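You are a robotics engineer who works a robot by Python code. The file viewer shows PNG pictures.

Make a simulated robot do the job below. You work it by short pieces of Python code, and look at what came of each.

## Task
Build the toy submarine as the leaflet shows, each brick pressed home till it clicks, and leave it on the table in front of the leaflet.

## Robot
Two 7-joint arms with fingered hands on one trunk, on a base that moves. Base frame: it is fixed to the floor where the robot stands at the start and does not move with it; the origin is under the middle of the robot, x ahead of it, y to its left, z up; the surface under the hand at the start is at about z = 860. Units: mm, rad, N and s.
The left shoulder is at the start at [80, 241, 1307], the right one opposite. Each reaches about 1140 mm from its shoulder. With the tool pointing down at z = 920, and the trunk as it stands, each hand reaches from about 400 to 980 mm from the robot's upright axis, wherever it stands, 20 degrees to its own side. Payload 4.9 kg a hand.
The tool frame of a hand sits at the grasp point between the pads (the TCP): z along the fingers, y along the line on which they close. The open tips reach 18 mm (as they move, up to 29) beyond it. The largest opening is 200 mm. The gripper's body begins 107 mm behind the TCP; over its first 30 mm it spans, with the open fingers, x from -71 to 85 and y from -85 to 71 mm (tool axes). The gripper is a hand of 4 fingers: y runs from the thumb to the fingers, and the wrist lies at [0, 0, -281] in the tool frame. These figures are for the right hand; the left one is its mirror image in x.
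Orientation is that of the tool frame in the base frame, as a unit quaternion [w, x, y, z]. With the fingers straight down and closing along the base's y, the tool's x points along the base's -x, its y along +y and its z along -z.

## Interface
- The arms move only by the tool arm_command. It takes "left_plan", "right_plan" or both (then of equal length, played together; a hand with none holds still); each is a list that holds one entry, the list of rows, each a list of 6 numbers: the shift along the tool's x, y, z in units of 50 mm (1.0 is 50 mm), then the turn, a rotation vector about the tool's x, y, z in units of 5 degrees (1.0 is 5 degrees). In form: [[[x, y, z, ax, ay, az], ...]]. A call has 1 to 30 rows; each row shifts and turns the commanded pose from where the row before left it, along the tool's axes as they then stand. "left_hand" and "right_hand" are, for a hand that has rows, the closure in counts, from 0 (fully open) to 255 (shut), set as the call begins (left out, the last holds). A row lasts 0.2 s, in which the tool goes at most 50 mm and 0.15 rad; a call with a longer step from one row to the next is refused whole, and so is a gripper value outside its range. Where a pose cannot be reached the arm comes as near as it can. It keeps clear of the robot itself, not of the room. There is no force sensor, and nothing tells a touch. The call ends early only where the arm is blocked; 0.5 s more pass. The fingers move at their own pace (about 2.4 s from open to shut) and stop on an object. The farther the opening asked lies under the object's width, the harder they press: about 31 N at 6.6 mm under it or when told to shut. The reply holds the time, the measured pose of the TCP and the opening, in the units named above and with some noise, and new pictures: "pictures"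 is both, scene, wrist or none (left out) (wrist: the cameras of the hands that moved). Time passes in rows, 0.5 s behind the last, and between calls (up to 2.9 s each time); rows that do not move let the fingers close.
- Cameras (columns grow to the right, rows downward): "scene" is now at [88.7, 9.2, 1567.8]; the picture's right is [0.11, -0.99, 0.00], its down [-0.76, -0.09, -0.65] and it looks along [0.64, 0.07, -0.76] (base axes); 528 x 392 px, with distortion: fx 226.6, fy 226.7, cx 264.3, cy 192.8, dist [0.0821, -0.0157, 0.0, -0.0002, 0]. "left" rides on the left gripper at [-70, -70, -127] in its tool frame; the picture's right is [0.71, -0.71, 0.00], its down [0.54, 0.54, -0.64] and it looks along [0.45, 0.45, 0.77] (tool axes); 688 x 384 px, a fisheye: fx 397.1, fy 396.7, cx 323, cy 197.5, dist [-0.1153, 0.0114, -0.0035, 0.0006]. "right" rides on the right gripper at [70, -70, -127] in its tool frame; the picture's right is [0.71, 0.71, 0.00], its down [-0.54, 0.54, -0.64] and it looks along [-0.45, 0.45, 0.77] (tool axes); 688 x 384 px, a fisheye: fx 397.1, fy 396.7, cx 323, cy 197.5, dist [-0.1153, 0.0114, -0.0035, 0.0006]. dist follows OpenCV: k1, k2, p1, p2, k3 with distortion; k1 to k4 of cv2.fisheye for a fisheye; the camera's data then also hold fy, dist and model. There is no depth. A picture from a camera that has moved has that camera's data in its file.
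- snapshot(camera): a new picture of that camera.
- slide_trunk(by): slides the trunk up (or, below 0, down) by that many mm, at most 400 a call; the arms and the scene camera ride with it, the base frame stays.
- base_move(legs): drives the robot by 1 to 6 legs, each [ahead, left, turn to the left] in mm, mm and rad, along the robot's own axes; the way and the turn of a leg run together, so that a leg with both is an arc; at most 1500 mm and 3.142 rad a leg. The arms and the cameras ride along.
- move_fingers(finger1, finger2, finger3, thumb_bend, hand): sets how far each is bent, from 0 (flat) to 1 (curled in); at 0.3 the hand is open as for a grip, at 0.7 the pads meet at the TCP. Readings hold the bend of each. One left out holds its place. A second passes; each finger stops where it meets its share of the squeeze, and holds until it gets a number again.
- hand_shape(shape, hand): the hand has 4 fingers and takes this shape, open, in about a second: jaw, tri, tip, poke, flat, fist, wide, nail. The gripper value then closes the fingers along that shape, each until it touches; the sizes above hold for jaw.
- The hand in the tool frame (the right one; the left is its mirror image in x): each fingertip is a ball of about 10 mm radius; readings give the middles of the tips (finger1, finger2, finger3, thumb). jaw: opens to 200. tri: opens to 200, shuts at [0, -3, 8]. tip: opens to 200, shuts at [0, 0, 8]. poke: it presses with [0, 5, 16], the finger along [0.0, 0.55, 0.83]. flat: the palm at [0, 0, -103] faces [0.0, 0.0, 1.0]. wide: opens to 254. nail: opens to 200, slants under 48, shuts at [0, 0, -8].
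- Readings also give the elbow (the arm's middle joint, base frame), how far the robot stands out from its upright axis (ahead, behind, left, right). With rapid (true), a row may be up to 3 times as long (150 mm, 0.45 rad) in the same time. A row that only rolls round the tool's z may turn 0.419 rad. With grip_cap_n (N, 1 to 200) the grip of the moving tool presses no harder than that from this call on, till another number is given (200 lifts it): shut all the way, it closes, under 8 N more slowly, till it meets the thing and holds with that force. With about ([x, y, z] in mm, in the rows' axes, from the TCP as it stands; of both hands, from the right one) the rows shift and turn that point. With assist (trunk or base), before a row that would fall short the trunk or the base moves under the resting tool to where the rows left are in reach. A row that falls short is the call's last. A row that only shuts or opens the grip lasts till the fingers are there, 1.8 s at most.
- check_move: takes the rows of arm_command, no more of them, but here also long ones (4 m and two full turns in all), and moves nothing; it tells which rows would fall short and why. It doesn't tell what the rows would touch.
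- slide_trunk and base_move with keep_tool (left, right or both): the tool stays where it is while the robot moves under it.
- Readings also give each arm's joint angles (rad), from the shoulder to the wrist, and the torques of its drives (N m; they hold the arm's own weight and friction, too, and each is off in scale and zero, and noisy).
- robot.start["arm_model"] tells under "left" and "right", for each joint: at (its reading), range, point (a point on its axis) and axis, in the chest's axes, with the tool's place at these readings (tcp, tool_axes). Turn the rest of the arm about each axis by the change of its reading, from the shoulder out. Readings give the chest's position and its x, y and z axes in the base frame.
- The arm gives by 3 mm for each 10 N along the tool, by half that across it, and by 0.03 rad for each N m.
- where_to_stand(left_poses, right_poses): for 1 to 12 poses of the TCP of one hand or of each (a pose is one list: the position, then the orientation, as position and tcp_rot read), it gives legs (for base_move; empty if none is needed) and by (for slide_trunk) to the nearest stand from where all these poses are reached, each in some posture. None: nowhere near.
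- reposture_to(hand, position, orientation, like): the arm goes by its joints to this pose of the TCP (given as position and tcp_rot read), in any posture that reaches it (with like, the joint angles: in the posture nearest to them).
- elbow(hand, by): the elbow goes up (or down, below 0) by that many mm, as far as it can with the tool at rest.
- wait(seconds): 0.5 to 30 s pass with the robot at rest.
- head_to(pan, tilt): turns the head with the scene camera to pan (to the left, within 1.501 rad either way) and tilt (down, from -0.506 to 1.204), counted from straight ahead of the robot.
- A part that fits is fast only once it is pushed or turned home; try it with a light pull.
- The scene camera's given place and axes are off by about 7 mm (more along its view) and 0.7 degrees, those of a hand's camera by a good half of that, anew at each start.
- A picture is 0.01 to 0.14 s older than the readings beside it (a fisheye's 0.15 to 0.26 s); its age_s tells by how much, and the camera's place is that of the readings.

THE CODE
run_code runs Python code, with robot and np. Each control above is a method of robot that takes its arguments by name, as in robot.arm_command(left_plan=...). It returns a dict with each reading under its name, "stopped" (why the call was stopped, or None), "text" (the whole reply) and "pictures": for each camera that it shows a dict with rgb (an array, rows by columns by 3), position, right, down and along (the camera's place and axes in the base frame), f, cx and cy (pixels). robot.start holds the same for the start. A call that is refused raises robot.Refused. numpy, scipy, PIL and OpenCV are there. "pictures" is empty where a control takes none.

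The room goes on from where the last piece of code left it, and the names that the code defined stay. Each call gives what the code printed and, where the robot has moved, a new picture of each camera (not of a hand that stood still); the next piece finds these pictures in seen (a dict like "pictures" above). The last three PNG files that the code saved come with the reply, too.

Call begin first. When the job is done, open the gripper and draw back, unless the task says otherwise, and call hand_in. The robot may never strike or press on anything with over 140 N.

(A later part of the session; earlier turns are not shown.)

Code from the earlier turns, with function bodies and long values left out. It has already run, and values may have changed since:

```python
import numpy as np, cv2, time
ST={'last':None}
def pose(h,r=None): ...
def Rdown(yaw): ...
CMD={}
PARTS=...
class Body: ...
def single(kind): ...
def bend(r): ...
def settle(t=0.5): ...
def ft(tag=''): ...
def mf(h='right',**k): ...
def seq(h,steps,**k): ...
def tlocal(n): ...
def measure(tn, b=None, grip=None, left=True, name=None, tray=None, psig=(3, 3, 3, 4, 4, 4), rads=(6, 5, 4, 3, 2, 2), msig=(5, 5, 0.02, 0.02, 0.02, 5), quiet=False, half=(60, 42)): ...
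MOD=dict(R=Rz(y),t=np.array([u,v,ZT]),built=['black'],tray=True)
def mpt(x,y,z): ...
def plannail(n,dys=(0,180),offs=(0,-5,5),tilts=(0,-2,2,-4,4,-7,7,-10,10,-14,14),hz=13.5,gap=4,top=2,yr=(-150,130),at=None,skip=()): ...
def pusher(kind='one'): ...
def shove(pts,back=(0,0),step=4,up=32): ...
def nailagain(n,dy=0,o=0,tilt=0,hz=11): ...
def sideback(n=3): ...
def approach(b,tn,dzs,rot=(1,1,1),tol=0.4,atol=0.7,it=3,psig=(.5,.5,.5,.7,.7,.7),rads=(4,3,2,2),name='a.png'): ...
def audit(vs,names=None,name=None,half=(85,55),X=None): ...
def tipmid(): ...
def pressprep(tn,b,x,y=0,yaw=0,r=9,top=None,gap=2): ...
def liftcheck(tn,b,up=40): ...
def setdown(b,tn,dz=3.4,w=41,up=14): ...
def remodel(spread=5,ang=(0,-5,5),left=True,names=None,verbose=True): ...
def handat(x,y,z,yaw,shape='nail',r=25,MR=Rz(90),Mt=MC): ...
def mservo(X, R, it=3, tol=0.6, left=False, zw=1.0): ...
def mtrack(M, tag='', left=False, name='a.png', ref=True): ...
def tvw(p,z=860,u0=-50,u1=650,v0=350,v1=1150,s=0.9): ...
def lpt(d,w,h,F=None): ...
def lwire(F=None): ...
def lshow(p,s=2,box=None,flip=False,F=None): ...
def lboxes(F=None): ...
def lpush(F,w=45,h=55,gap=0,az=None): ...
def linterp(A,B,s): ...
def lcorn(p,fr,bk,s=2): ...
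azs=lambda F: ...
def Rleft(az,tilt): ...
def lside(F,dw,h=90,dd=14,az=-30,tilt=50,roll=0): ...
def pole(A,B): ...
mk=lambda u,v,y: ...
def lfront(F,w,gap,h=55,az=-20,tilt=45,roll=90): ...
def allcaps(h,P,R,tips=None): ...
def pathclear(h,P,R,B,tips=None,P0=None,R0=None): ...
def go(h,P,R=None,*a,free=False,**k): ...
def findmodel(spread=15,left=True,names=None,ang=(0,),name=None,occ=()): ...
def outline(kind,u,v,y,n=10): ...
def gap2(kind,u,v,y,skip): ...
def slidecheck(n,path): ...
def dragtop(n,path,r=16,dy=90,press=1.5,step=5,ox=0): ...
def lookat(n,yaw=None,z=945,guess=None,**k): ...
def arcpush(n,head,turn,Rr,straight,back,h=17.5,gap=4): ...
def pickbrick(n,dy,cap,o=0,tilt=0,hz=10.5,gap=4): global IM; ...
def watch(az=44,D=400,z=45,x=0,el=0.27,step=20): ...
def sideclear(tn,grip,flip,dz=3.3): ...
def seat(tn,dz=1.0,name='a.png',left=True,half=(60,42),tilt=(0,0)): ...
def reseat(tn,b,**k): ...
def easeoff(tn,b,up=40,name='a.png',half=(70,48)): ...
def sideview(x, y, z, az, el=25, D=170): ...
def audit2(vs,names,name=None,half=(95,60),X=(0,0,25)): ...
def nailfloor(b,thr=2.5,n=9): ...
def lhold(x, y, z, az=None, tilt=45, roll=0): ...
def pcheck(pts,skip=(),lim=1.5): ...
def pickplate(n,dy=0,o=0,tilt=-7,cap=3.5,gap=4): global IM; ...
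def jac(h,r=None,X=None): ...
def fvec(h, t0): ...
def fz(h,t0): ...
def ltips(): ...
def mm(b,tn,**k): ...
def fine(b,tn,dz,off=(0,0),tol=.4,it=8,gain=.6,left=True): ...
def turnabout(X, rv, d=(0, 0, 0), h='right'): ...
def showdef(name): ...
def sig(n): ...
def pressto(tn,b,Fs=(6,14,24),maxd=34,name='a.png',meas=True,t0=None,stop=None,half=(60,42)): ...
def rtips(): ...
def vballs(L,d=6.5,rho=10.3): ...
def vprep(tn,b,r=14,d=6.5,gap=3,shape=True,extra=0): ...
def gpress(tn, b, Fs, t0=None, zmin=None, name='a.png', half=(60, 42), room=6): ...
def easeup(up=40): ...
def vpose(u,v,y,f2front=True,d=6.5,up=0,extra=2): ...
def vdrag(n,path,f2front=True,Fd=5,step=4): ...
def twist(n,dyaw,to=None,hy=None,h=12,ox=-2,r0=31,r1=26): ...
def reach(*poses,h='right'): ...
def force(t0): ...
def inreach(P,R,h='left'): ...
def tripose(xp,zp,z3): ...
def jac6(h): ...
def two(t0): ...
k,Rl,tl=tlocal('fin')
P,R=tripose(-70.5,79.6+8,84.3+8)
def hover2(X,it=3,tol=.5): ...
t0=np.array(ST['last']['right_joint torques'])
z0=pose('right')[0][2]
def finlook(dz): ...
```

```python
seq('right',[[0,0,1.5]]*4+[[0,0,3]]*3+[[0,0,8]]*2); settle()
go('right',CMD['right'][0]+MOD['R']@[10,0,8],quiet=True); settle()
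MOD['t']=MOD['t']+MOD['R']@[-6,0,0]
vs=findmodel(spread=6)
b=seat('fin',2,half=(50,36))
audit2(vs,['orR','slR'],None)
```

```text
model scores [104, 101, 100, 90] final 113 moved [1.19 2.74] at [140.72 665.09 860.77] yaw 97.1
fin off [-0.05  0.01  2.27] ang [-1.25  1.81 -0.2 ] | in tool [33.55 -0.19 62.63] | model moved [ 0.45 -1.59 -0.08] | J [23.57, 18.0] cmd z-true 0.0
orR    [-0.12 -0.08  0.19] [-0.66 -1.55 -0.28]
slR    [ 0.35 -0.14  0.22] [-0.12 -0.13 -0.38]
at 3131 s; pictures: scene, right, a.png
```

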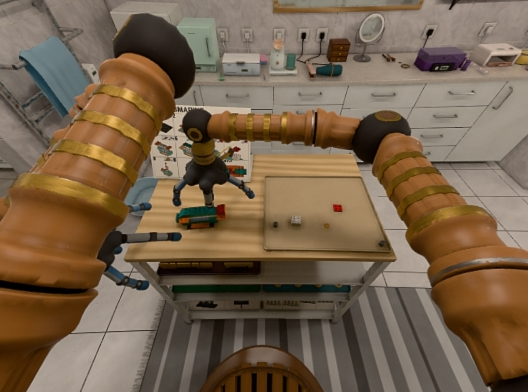

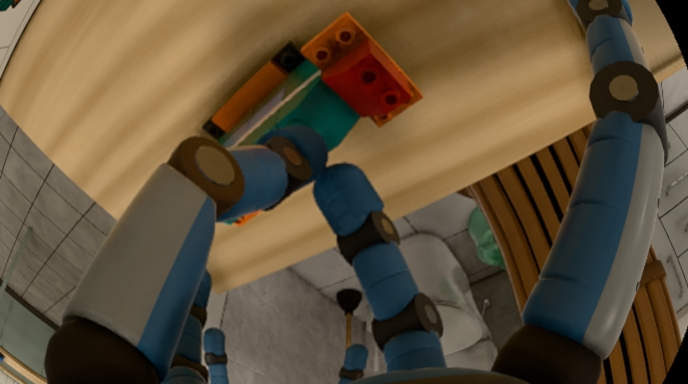

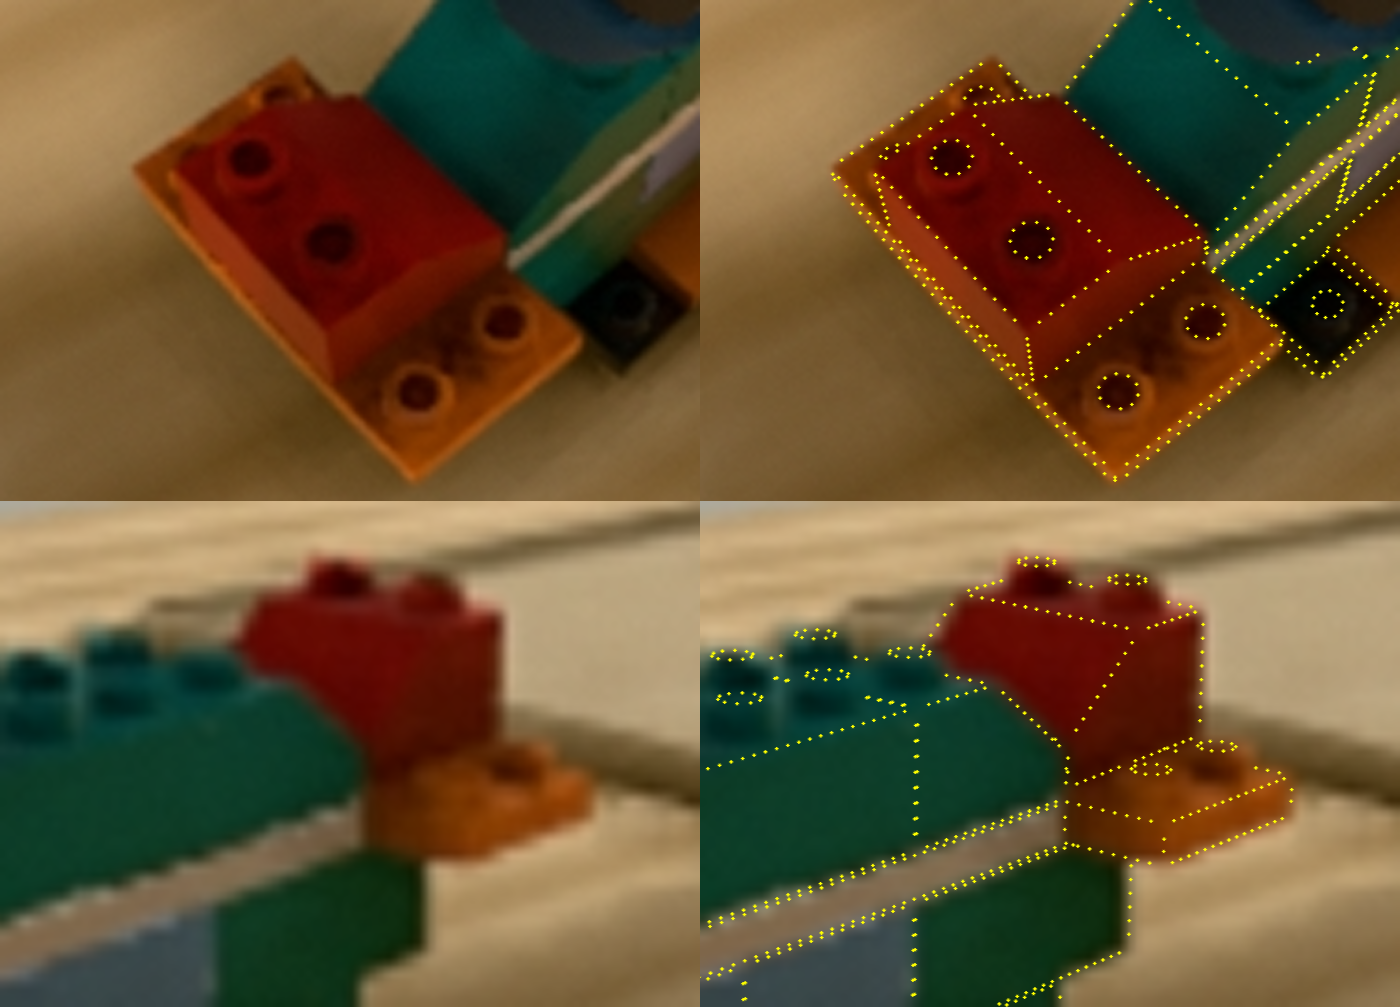

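```python
mf(finger1=0,finger3=bend(112),finger2=bend(20.5),thumb_bend=bend(20.5)); settle(1.5); ST['push']=20.5; ft()
P,R=tripose(-81.3,81.3+14,85+14); go('right',P+ST['off']+[0,0,10],R,quiet=True,step=10); go('right',P+ST['off'],R,quiet=True,step=5); settle()
hover2((-81.3,0,81.3+10),it=1)
hover2((-81.5,0,81.3+2.5))
z0=pose('right')[0][2]; t0=np.array(ST['last']['right_joint torques']); ST['t0']=t0
b=finlook(2.3)
```

```text
3133.9 fingers 128.0 [0.01, 0.65, 0.29, 0.65] [[140.4, 0.5, -10.1], [-0.3, 22.6, 8.2], [-111.1, -0.3, 7.5], [-0.2, -22.1, 7.8]]
model moved [ 0.53 -0.04 -0.1 ] hand [150.28 582.86 963.85]
model moved [-0.09 -0.46  0.03] hand [152.06 582.14 959.89]
[[-80.94  22.06  91.05]
 [ 29.79  -0.99  94.28]
 [-81.1  -22.64  91.16]]
model moved [ 0.01 -0.01 -0.01] hand [152.06 582.14 959.88]
model moved [0.06 0.2  0.04] hand [151.91 581.24 951.82]
model moved [-0.19  1.04  0.02] hand [152.34 582.56 952.13]
model moved [-0.19 -0.44  0.04] hand [151.81 583.24 952.77]
[[-80.61  22.08  83.93]
 [ 30.09  -1.06  87.29]
 [-80.8  -22.63  84.04]]
fin off [-0.12  0.14  2.18] ang [-1.21  1.64 -0.08] | in tool [-0.06  0.47 38.61] | model moved [ 0.07  0.12 -0.  ] | J [23.7, 17.61] cmd z-true 0.7
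dz 0.0 two [0. 0.] fz -0.0
[[-80.61  22.08  83.93]
 [ 30.09  -1.06  87.3 ]
 [-80.8  -22.63  84.03]]
at 3140 s; pictures: scene, right, a.png
```

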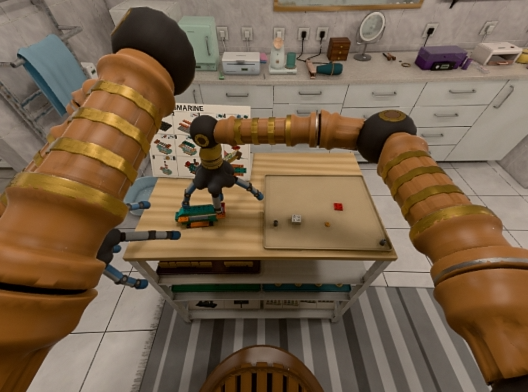

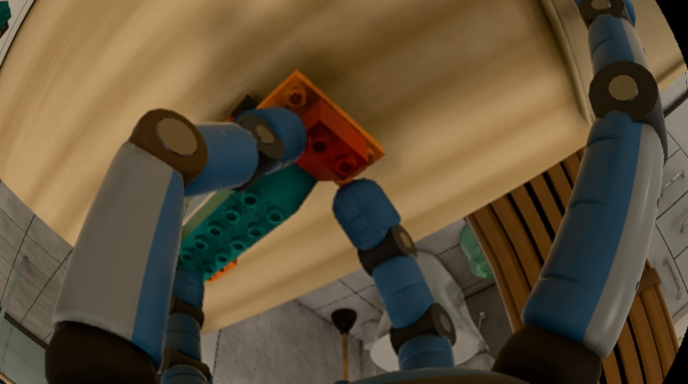

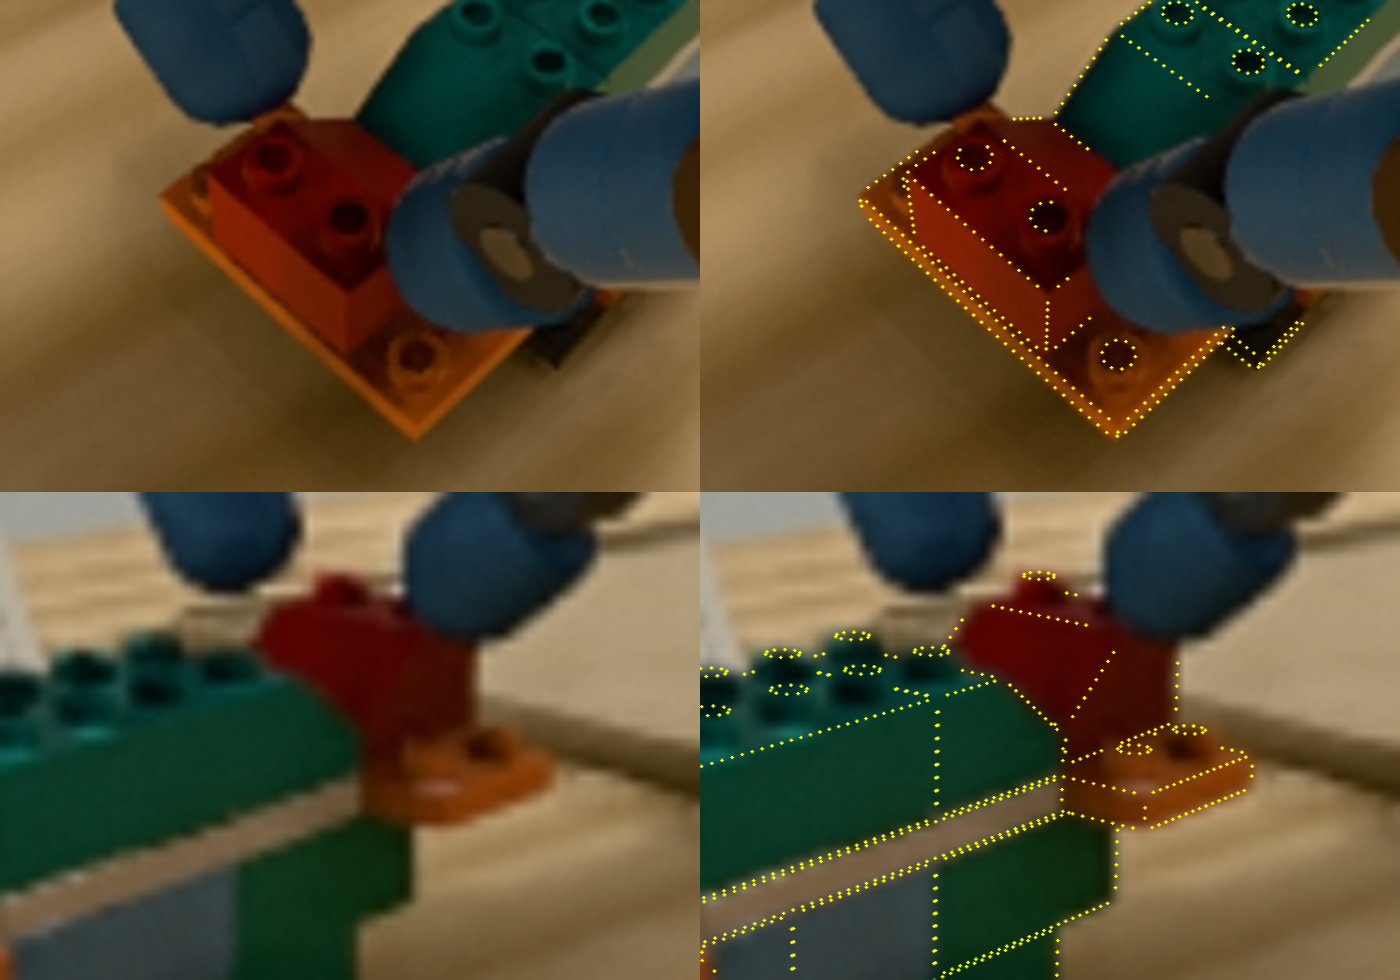

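```python
seq('right',[[0,0,3]])
mf(finger3=bend(115),finger2=bend(18.8),thumb_bend=bend(18.8)); settle(1); ft()
hover2((-82,0,81.3+2.5),it=3,tol=.6)
z0=pose('right')[0][2]; t0=np.array(ST['last']['right_joint torques']); ST['t0']=t0
seq('right',[[0,0,-1.5]]*4)
b=finlook(2)
```

```text
3142.7 fingers 127.6 [0.01, 0.66, 0.28, 0.66] [[140.4, 0.5, -10.1], [-0.1, 19.4, 8.4], [-112.7, 0.4, 6.3], [-0.2, -20.4, 8.5]]
model moved [-0.21 -0.26 -0.08] hand [150.93 582.49 954.86]
model moved [ 0.5  -0.34  0.07] hand [151.55 581.75 953.89]
model moved [ 0.04  0.02 -0.01] hand [151.62 581.77 953.87]
model moved [ 0.01 -0.   -0.01] hand [151.62 581.76 953.87]
[[-81.79  19.57  84.82]
 [ 30.71   0.5   89.53]
 [-81.7  -20.23  84.45]]
fin off [-0.37  0.04  1.75] ang [-0.46  2.07 -0.1 ] | in tool [-0.88 -0.79 34.62] | model moved [ 0.59  0.44 -0.01] | J [23.21, 17.05] cmd z-true 0.0
dz -5.8 two [0.33 0.88] fz 1.3
[[-81.75  20.07  79.26]
 [ 30.71   0.72  84.03]
 [-81.76 -19.72  78.91]]
at 3147 s; pictures: scene, right, a.png
```

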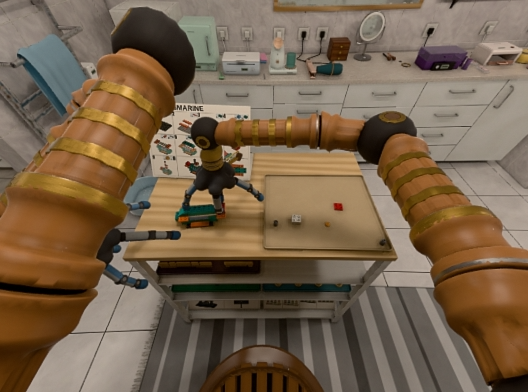

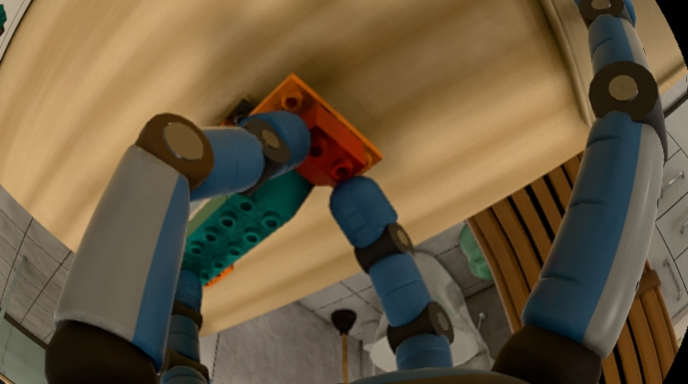

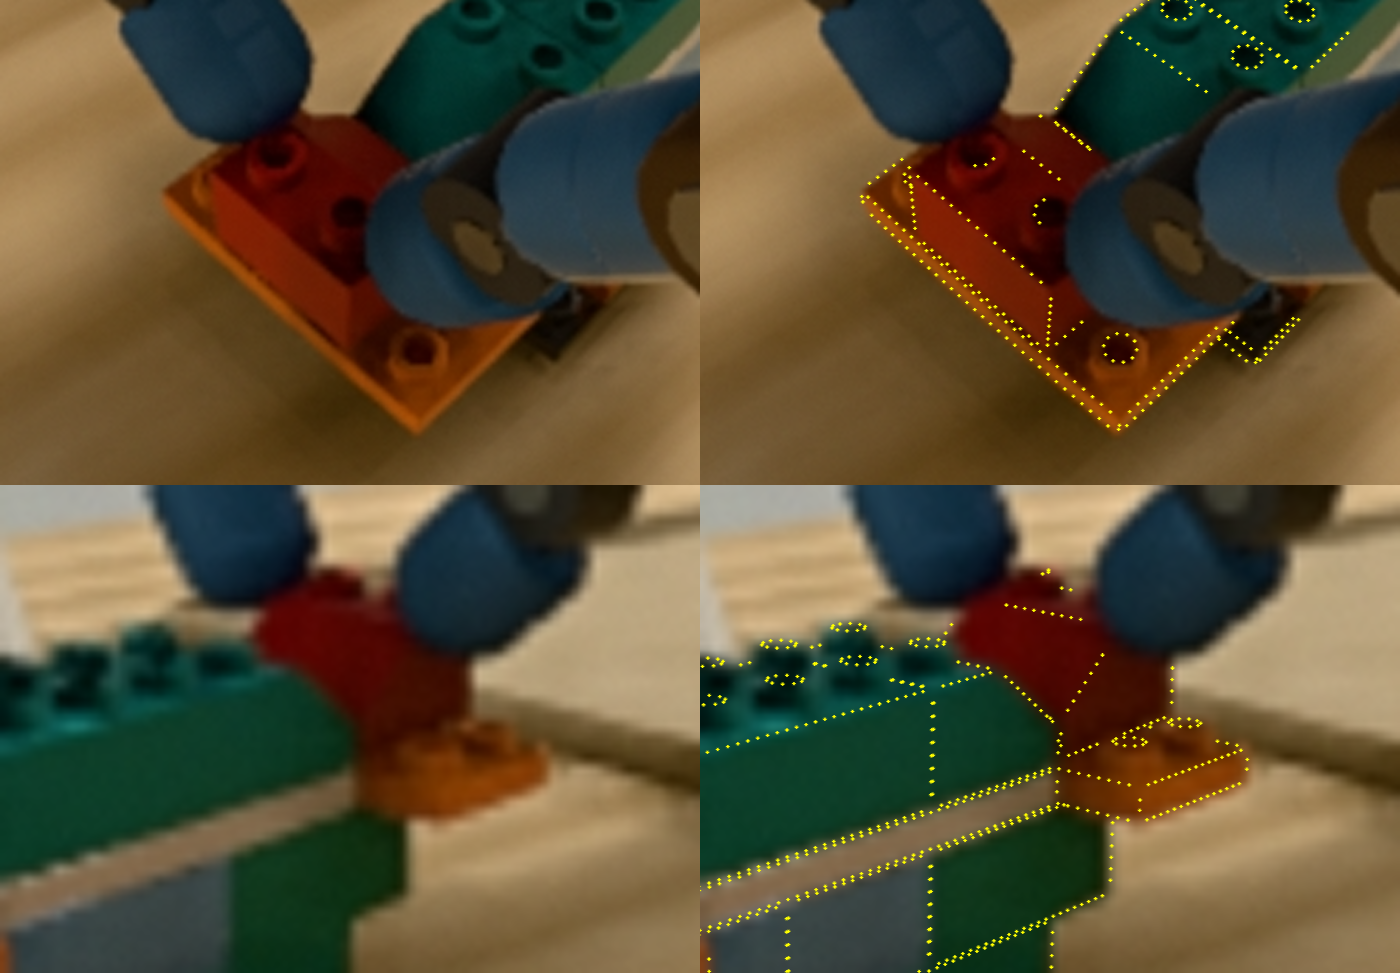

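```python
seq('right',[[0,0,-1.5]]*2)
b=finlook(1.5)
```

```text
fin off [-0.38  0.03  1.34] ang [-0.49  2.07 -0.12] | in tool [-0.51 -1.3  33.26] | model moved [-0.03 -0.95  0.49] | J [21.92, 15.8] cmd z-true -1.2
dz -7.0 two [ 4.47 -0.39] fz 4.1
[[-81.9   21.29  79.11]
 [ 31.1    0.16  82.36]
 [-81.78 -18.41  78.27]]
at 3148 s; pictures: scene, a.png
```

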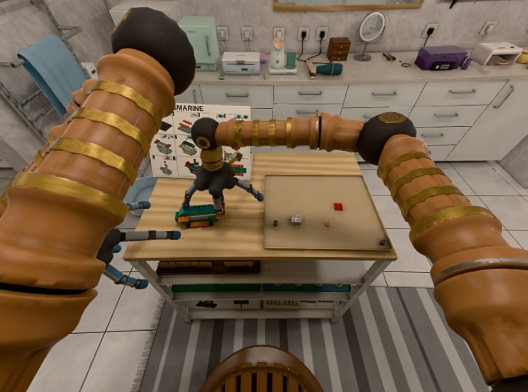

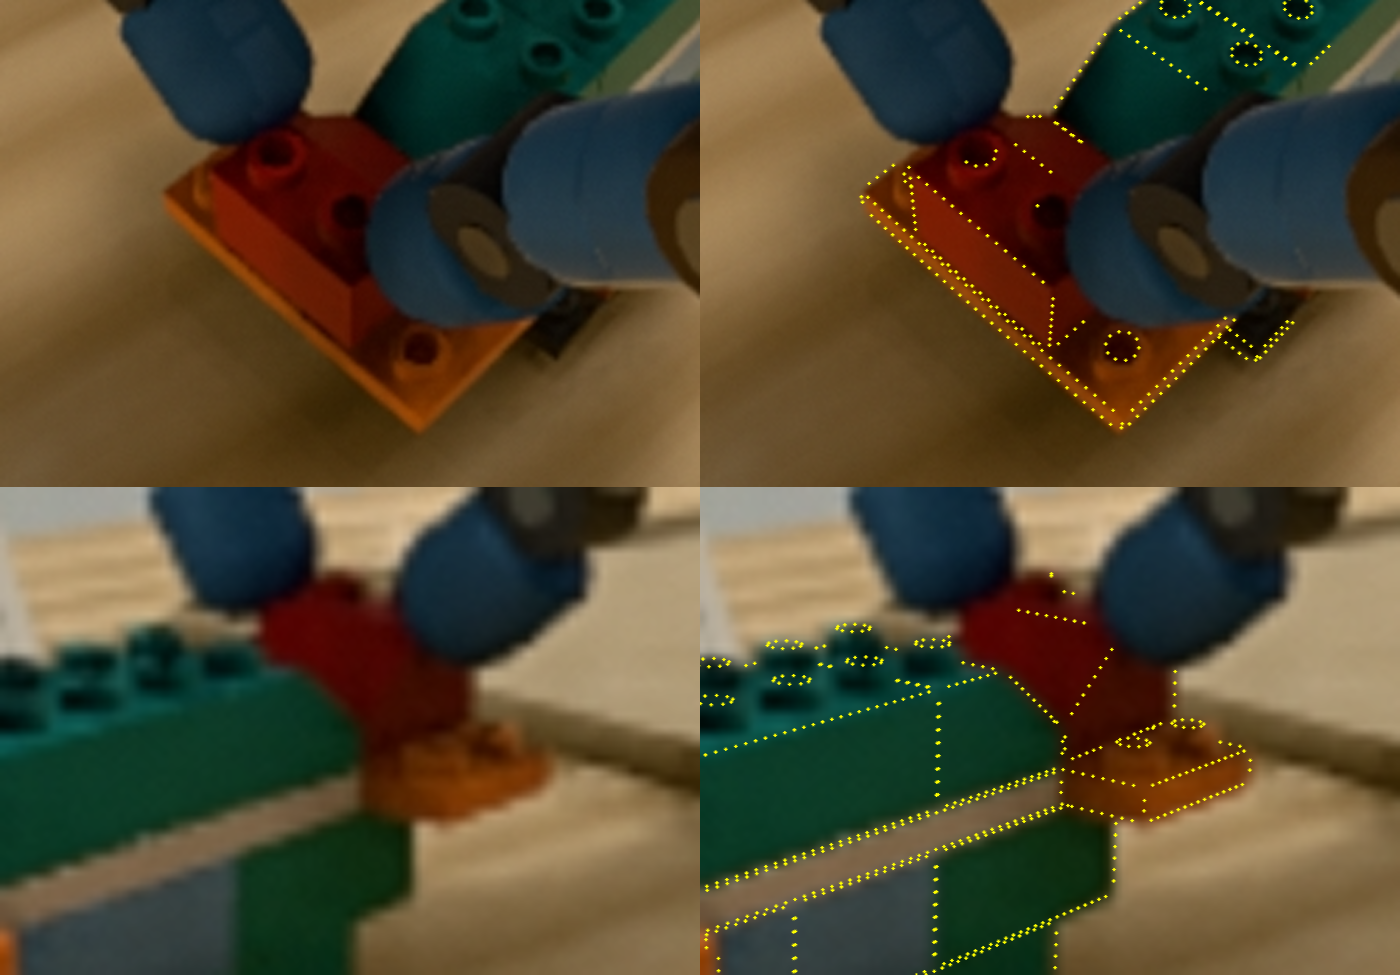

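```python
seq('right',[[0,0,-1.5]]*2)
b=finlook(1.2)
```

```text
fin off [-0.12 -0.14  0.4 ] ang [ 0.76 -0.57 -0.15] | in tool [-0.74 -1.99 34.13] | model moved [-0.66  0.03  0.14] | J [20.34, 13.23] cmd z-true -4.1
dz -7.3 two [11.46 -2.73] fz 8.5
[[-81.1   19.56  76.39]
 [ 31.91  -0.56  81.78]
 [-81.22 -18.24  75.74]]
at 3149 s; pictures: scene, a.png
```

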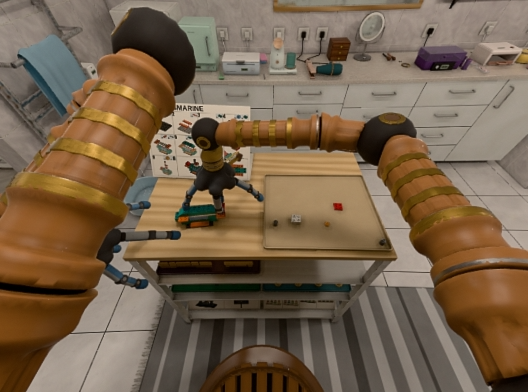

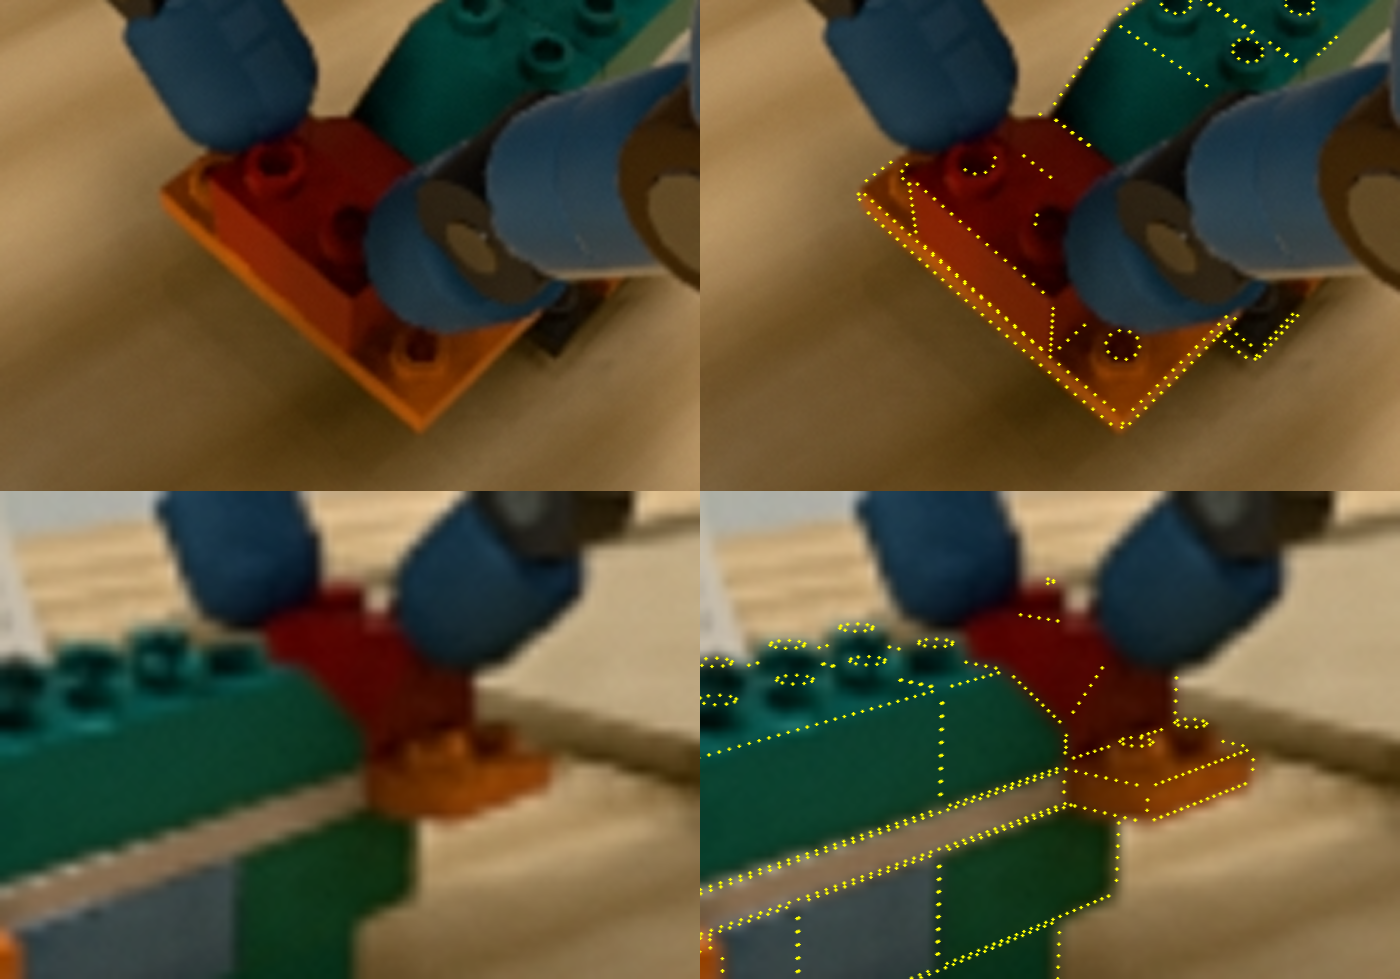

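```python
seq('right',[[0,0,-1.5]]*2)
b=finlook(.3)
```

```text
fin off [ 0.13  0.05 -0.28] ang [ 0.18 -0.99 -0.09] | in tool [-0.91 -1.24 34.03] | model moved [0.45 0.61 0.05] | J [19.2, 11.23] cmd z-true -6.2
dz -8.8 two [15.9  -3.59] fz 11.9
[[-81.64  20.23  76.85]
 [ 31.93  -0.98  81.22]
 [-81.88 -19.17  75.67]]
at 3150 s; pictures: scene, a.png
```

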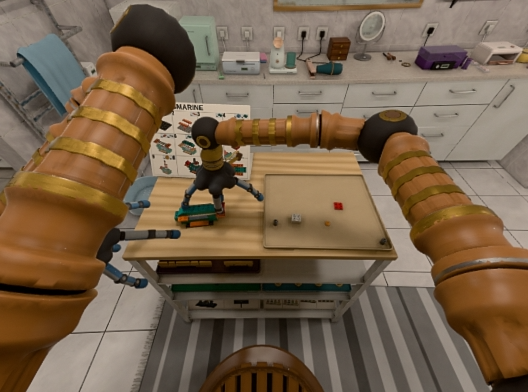

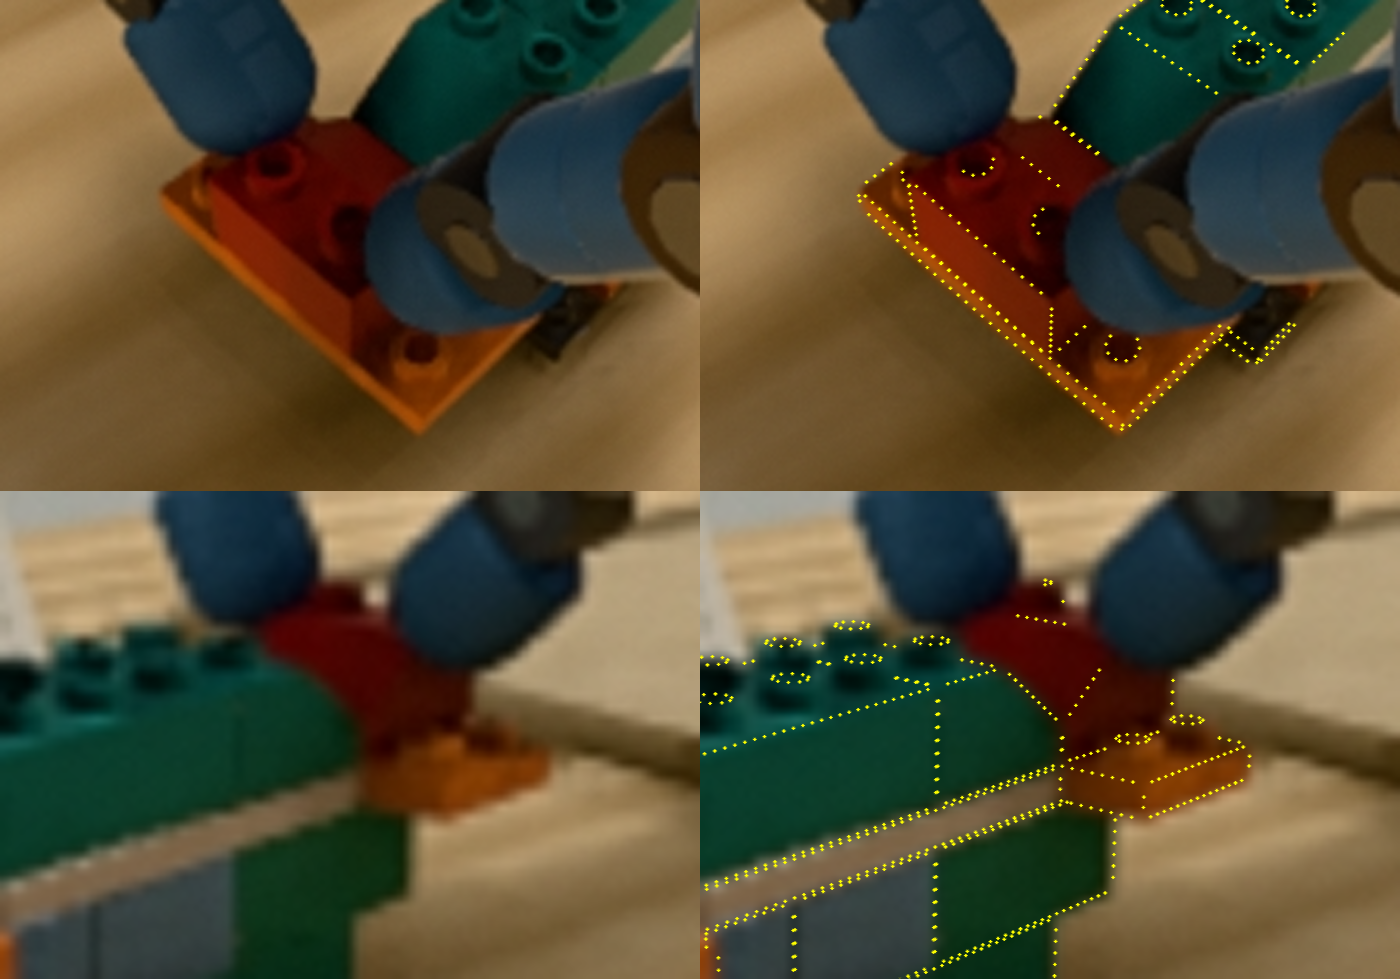

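```python
seq('right',[[0,0,-1.5]]*2)
b=finlook(.1)
seq('right',[[0,0,2]]*8+[[0,0,3]]*2+[[0,0,8]]*2); settle()
go('right',CMD['right'][0]+MOD['R']@[15,0,5],quiet=True); settle()
vs=findmodel(spread=6)
b=seat('fin',.2,half=(50,36))
audit2(vs,['orR','slR','t23R'],None)
```

```text
fin off [ 0.19  0.12 -0.45] ang [ 0.18 -1.38 -0.18] | in tool [-0.82 -0.72 33.73] | model moved [ 0.4  -0.56  0.04] | J [15.85, 7.61] cmd z-true -8.7
dz -8.1 two [24.17 -4.5 ] fz 19.3
[[-80.93  18.92  74.7 ]
 [ 31.73  -0.2   80.23]
 [-82.12 -18.08  73.38]]
model scores [69, 46, 37, 35] final 71 moved [-3.94  2.71] at [138.58 665.56 860.78] yaw 100.4
fin off [0.19 0.03 0.07] ang [-0.27 -0.9  -0.23] | in tool [15.09 -4.11 65.71] | model moved [ 2.73 -1.82 -0.14] | J [23.64, 17.59] cmd z-true 1.2
orR    [-0.06  0.01 -0.24] [0.35 0.6  0.16]
slR    [-0.01 -0.1   0.29] [ 0.02 -0.25 -0.64]
t23R   [-0.08  0.06  0.06] [-0.05 -0.13  0.17]
at 3156 s; pictures: scene, right, a.png
```

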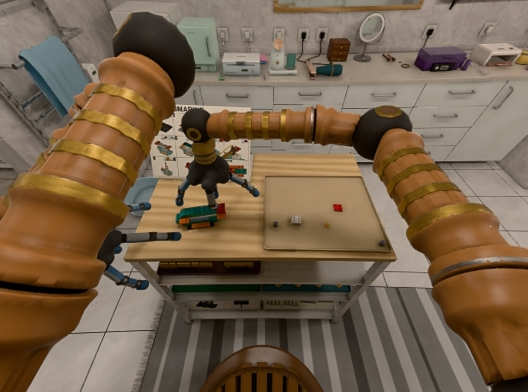

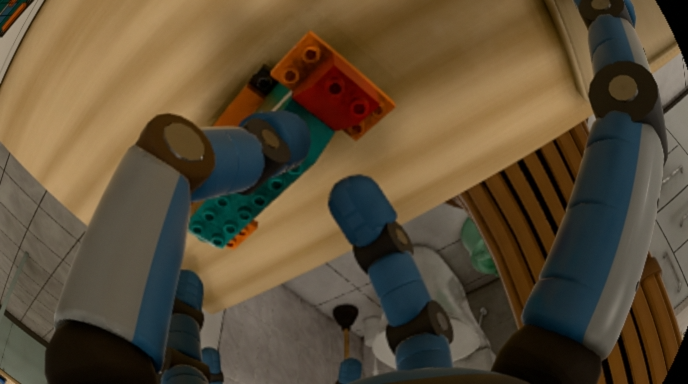

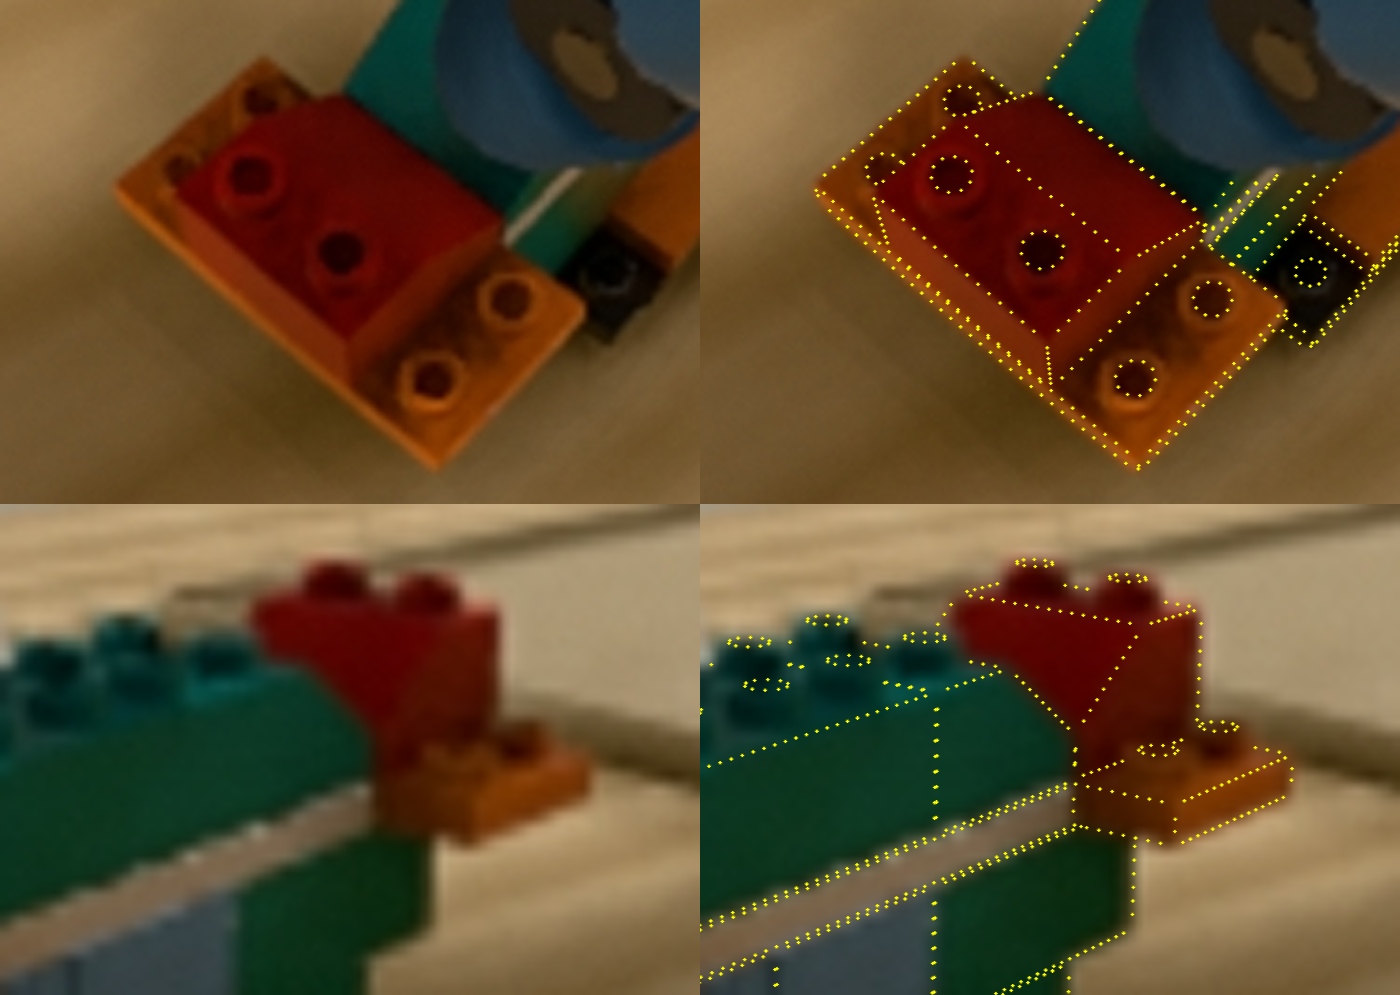

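```python
MOD['built'].append('fin')
go('right',CMD['right'][0]+[0,0,25],quiet=True,step=25)
go('right',[130,400,1000],Rdown(84),quiet=True)
lookat('white',yaw=84)
slidecheck('white',[(88,295,-6)])
twist('white',0,to=(88,295),hy=84,ox=0,h=12.5,r0=31,r1=28)
plannail('white',dys=(0,),offs=(0,),tilts=(-6,),hz=13)
```

```text
white score 75 [133.93 308.22  -5.91] misfit {}
white [ 88. 295.  -6.] (49.8, 'rimN')
pusher [[140.4, 0.5, -10.1], [0.6, 32.1, 8.1], [-139.3, -0.1, -9.6], [0.0, -31.7, 8.6]]
push clearance (5.6, 'white', 1, [134.0, 308.0, 12.0, 84.0])
servo 1 true-P [-0.36 -0.18  1.62] [1.27, 20.03, 16.99, 0.05] misfit {}
servo 1 true-P [-0.18 -1.29 -0.42] [1.31, 19.31, 16.78, 1.01] misfit {}
 3170.1 fingers 129.4 [0.01, 0.62, 0.08, 0.62] [[140.4, 0.5, -10.1], [0.1, 30.4, 8.2], [-139.3, -0.1, -9.6], [-0.5, -30.1, 7.3]]
 3174.5 fingers 130.1 [0.01, 0.61, 0.08, 0.61] [[140.4, 0.5, -10.1], [-0.3, 31.8, 8.6], [-139.3, -0.1, -9.6], [-0.1, -32.9, 8.2]]
white score 5 [ 88.96 302.59  -8.18] misfit {}
white (3.4, 0, -8, 0, -6, [(34.4, 'rimN'), (9.7, 'greyA'), (99, ''), (44.6, 'yellow')], (18.2, 10.8))
at 3176 s; pictures: scene, right, a.png
```

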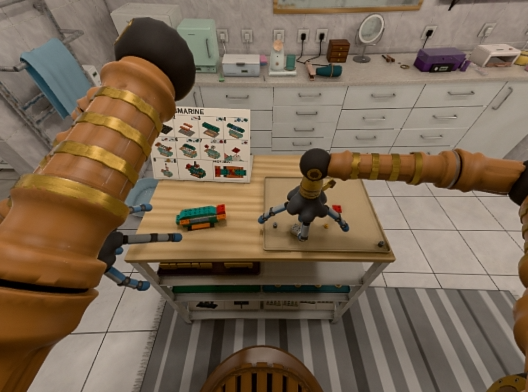

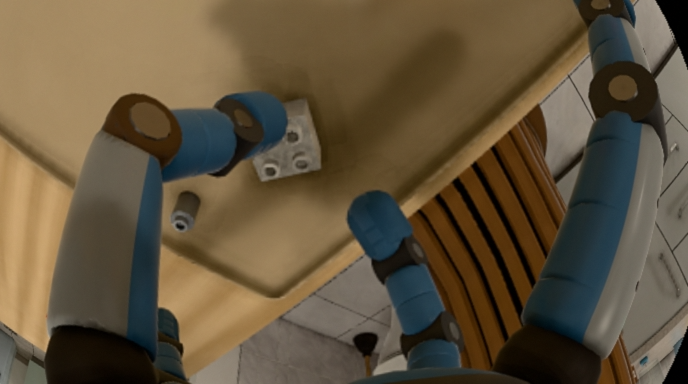

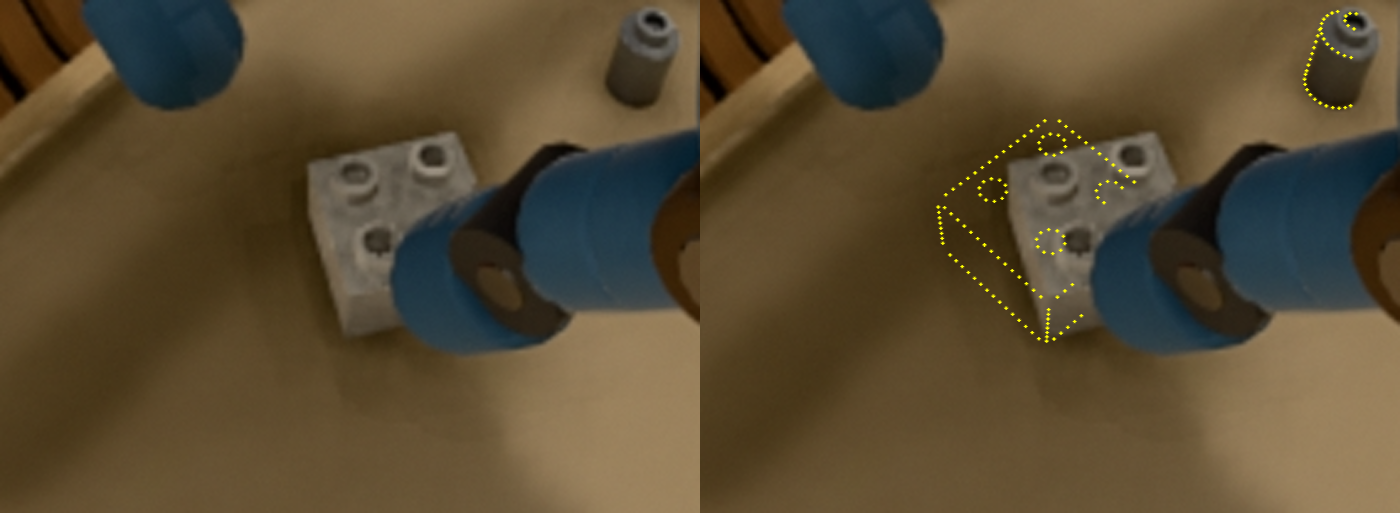

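```python
lookat('white',yaw=0,guess=(98,314,-35),spread=7,ang=(0,-12,12,30,55))
```

```text
white score 66 [ 98.05 308.44 -37.22] misfit {}
at 3180 s; pictures: scene, right, a.png
```

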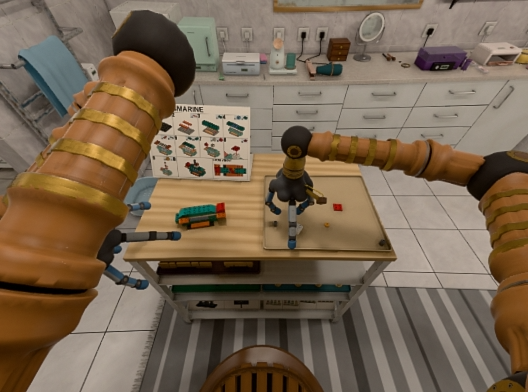

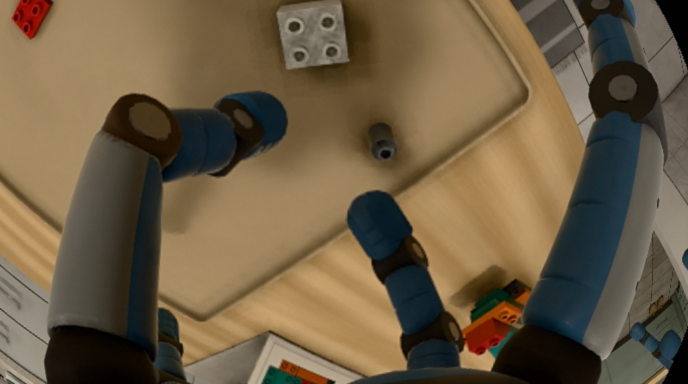

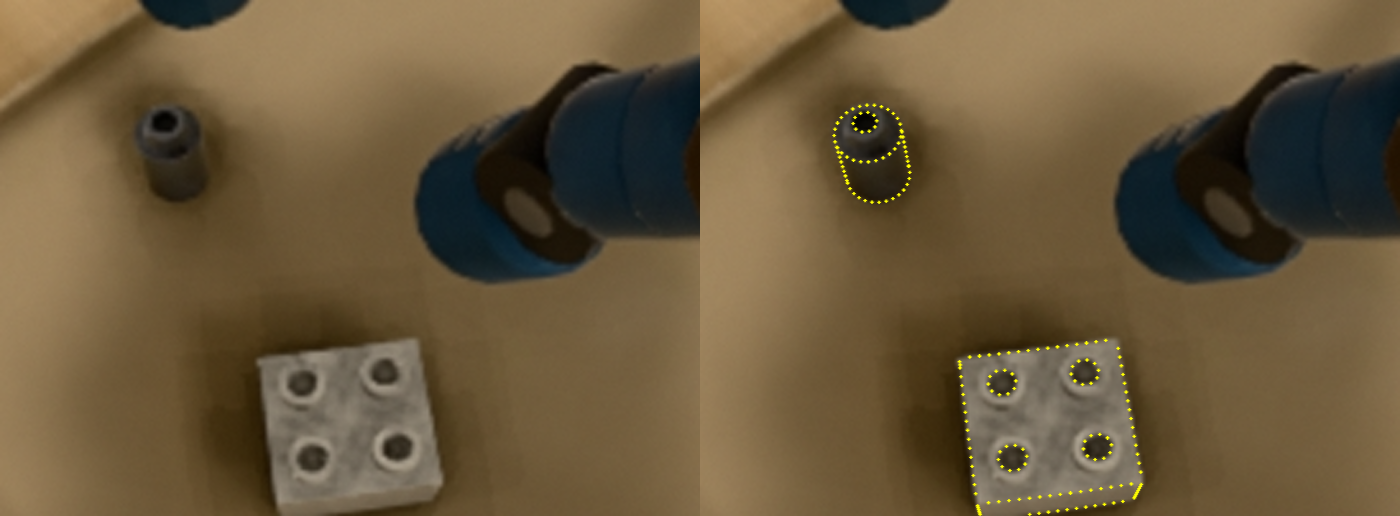

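```python
def arcpts(n,head,turn,Rr,straight,back,h,hy,gap=4):
    k,u,v,y=PARTS[n]; c=np.array([u,v]); e=lambda a:np.array([np.cos(np.radians(a)),np.sin(np.radians(a))])
    pts=[(*(c-(back+gap)*e(head)),h,hy),(*(c-back*e(head)),h,hy)]; path=[]; N=int(max(1,abs(turn)/12)) if turn else 0; a=head
    for i in range(N):
        da=turn/N; c=c+Rr*abs(np.radians(da))*e(a+da/2); a+=da; pts.append((*(c-back*e(a)),h,hy+a-head)); path.append((*c,y+a-head))
    c=c+straight*e(a); pts.append((*(c-back*e(a)),h,hy+a-head)); path.append((*c,y+a-head))
    return [tuple(float(round(x,1)) for x in p) for p in pts],[tuple(float(round(x,1)) for x in p) for p in path],-5*e(a)
pusher(10)
pts,path,bk=arcpts('white',143,36,33,2,26,13,-37)
print(pts); slidecheck('white',path); pcheck(pts,['white'])
shove(pts,bk)
lookat('white',yaw=0,guess=path[-1])
plannail('white',dys=(0,),offs=(0,),tilts=(-6,),hz=13)
```

```text
pusher [[140.4, 0.5, -10.1], [0.0, 10.7, 8.2], [-139.3, -0.1, -9.6], [-0.1, -10.0, 8.4]]
[(122.0, 290.4, 13.0, -37.0), (118.8, 292.8, 13.0, -37.0), (115.7, 301.0, 13.0, -25.0), (110.9, 308.4, 13.0, -13.0), (104.7, 314.6, 13.0, -1.0), (102.7, 314.7, 13.0, -1.0)]
white [ 92.1 312.  -25.2] (48.4, 'greyA')
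white [ 85.6 314.3 -13.2] (45.5, 'rimN')
white [ 78.7 315.1  -1.2] (41.5, 'rimN')
white [ 76.7 315.1  -1.2] (39.5, 'rimN')
push clearance (3.6, 'white', 1, [122.0, 290.0, 13.0, -37.0])
servo 1 true-P [-1.04  0.39  0.68] [1.34, 18.7, 16.54, 1.96] misfit {}
servo 1 true-P [ 0.53  0.27 -2.05] [1.3, 18.73, 16.44, 2.71] misfit {}
white score 77 [ 76.88 317.    -2.17] misfit {}
white (3.4, 0, -2, 0, -6, [(46.4, 'rimN'), (20.6, 'greyA'), (79.3, 'greyA'), (44.0, 'rimN')], (30.0, 10.8))
at 3197 s; pictures: scene, right, a.png
```

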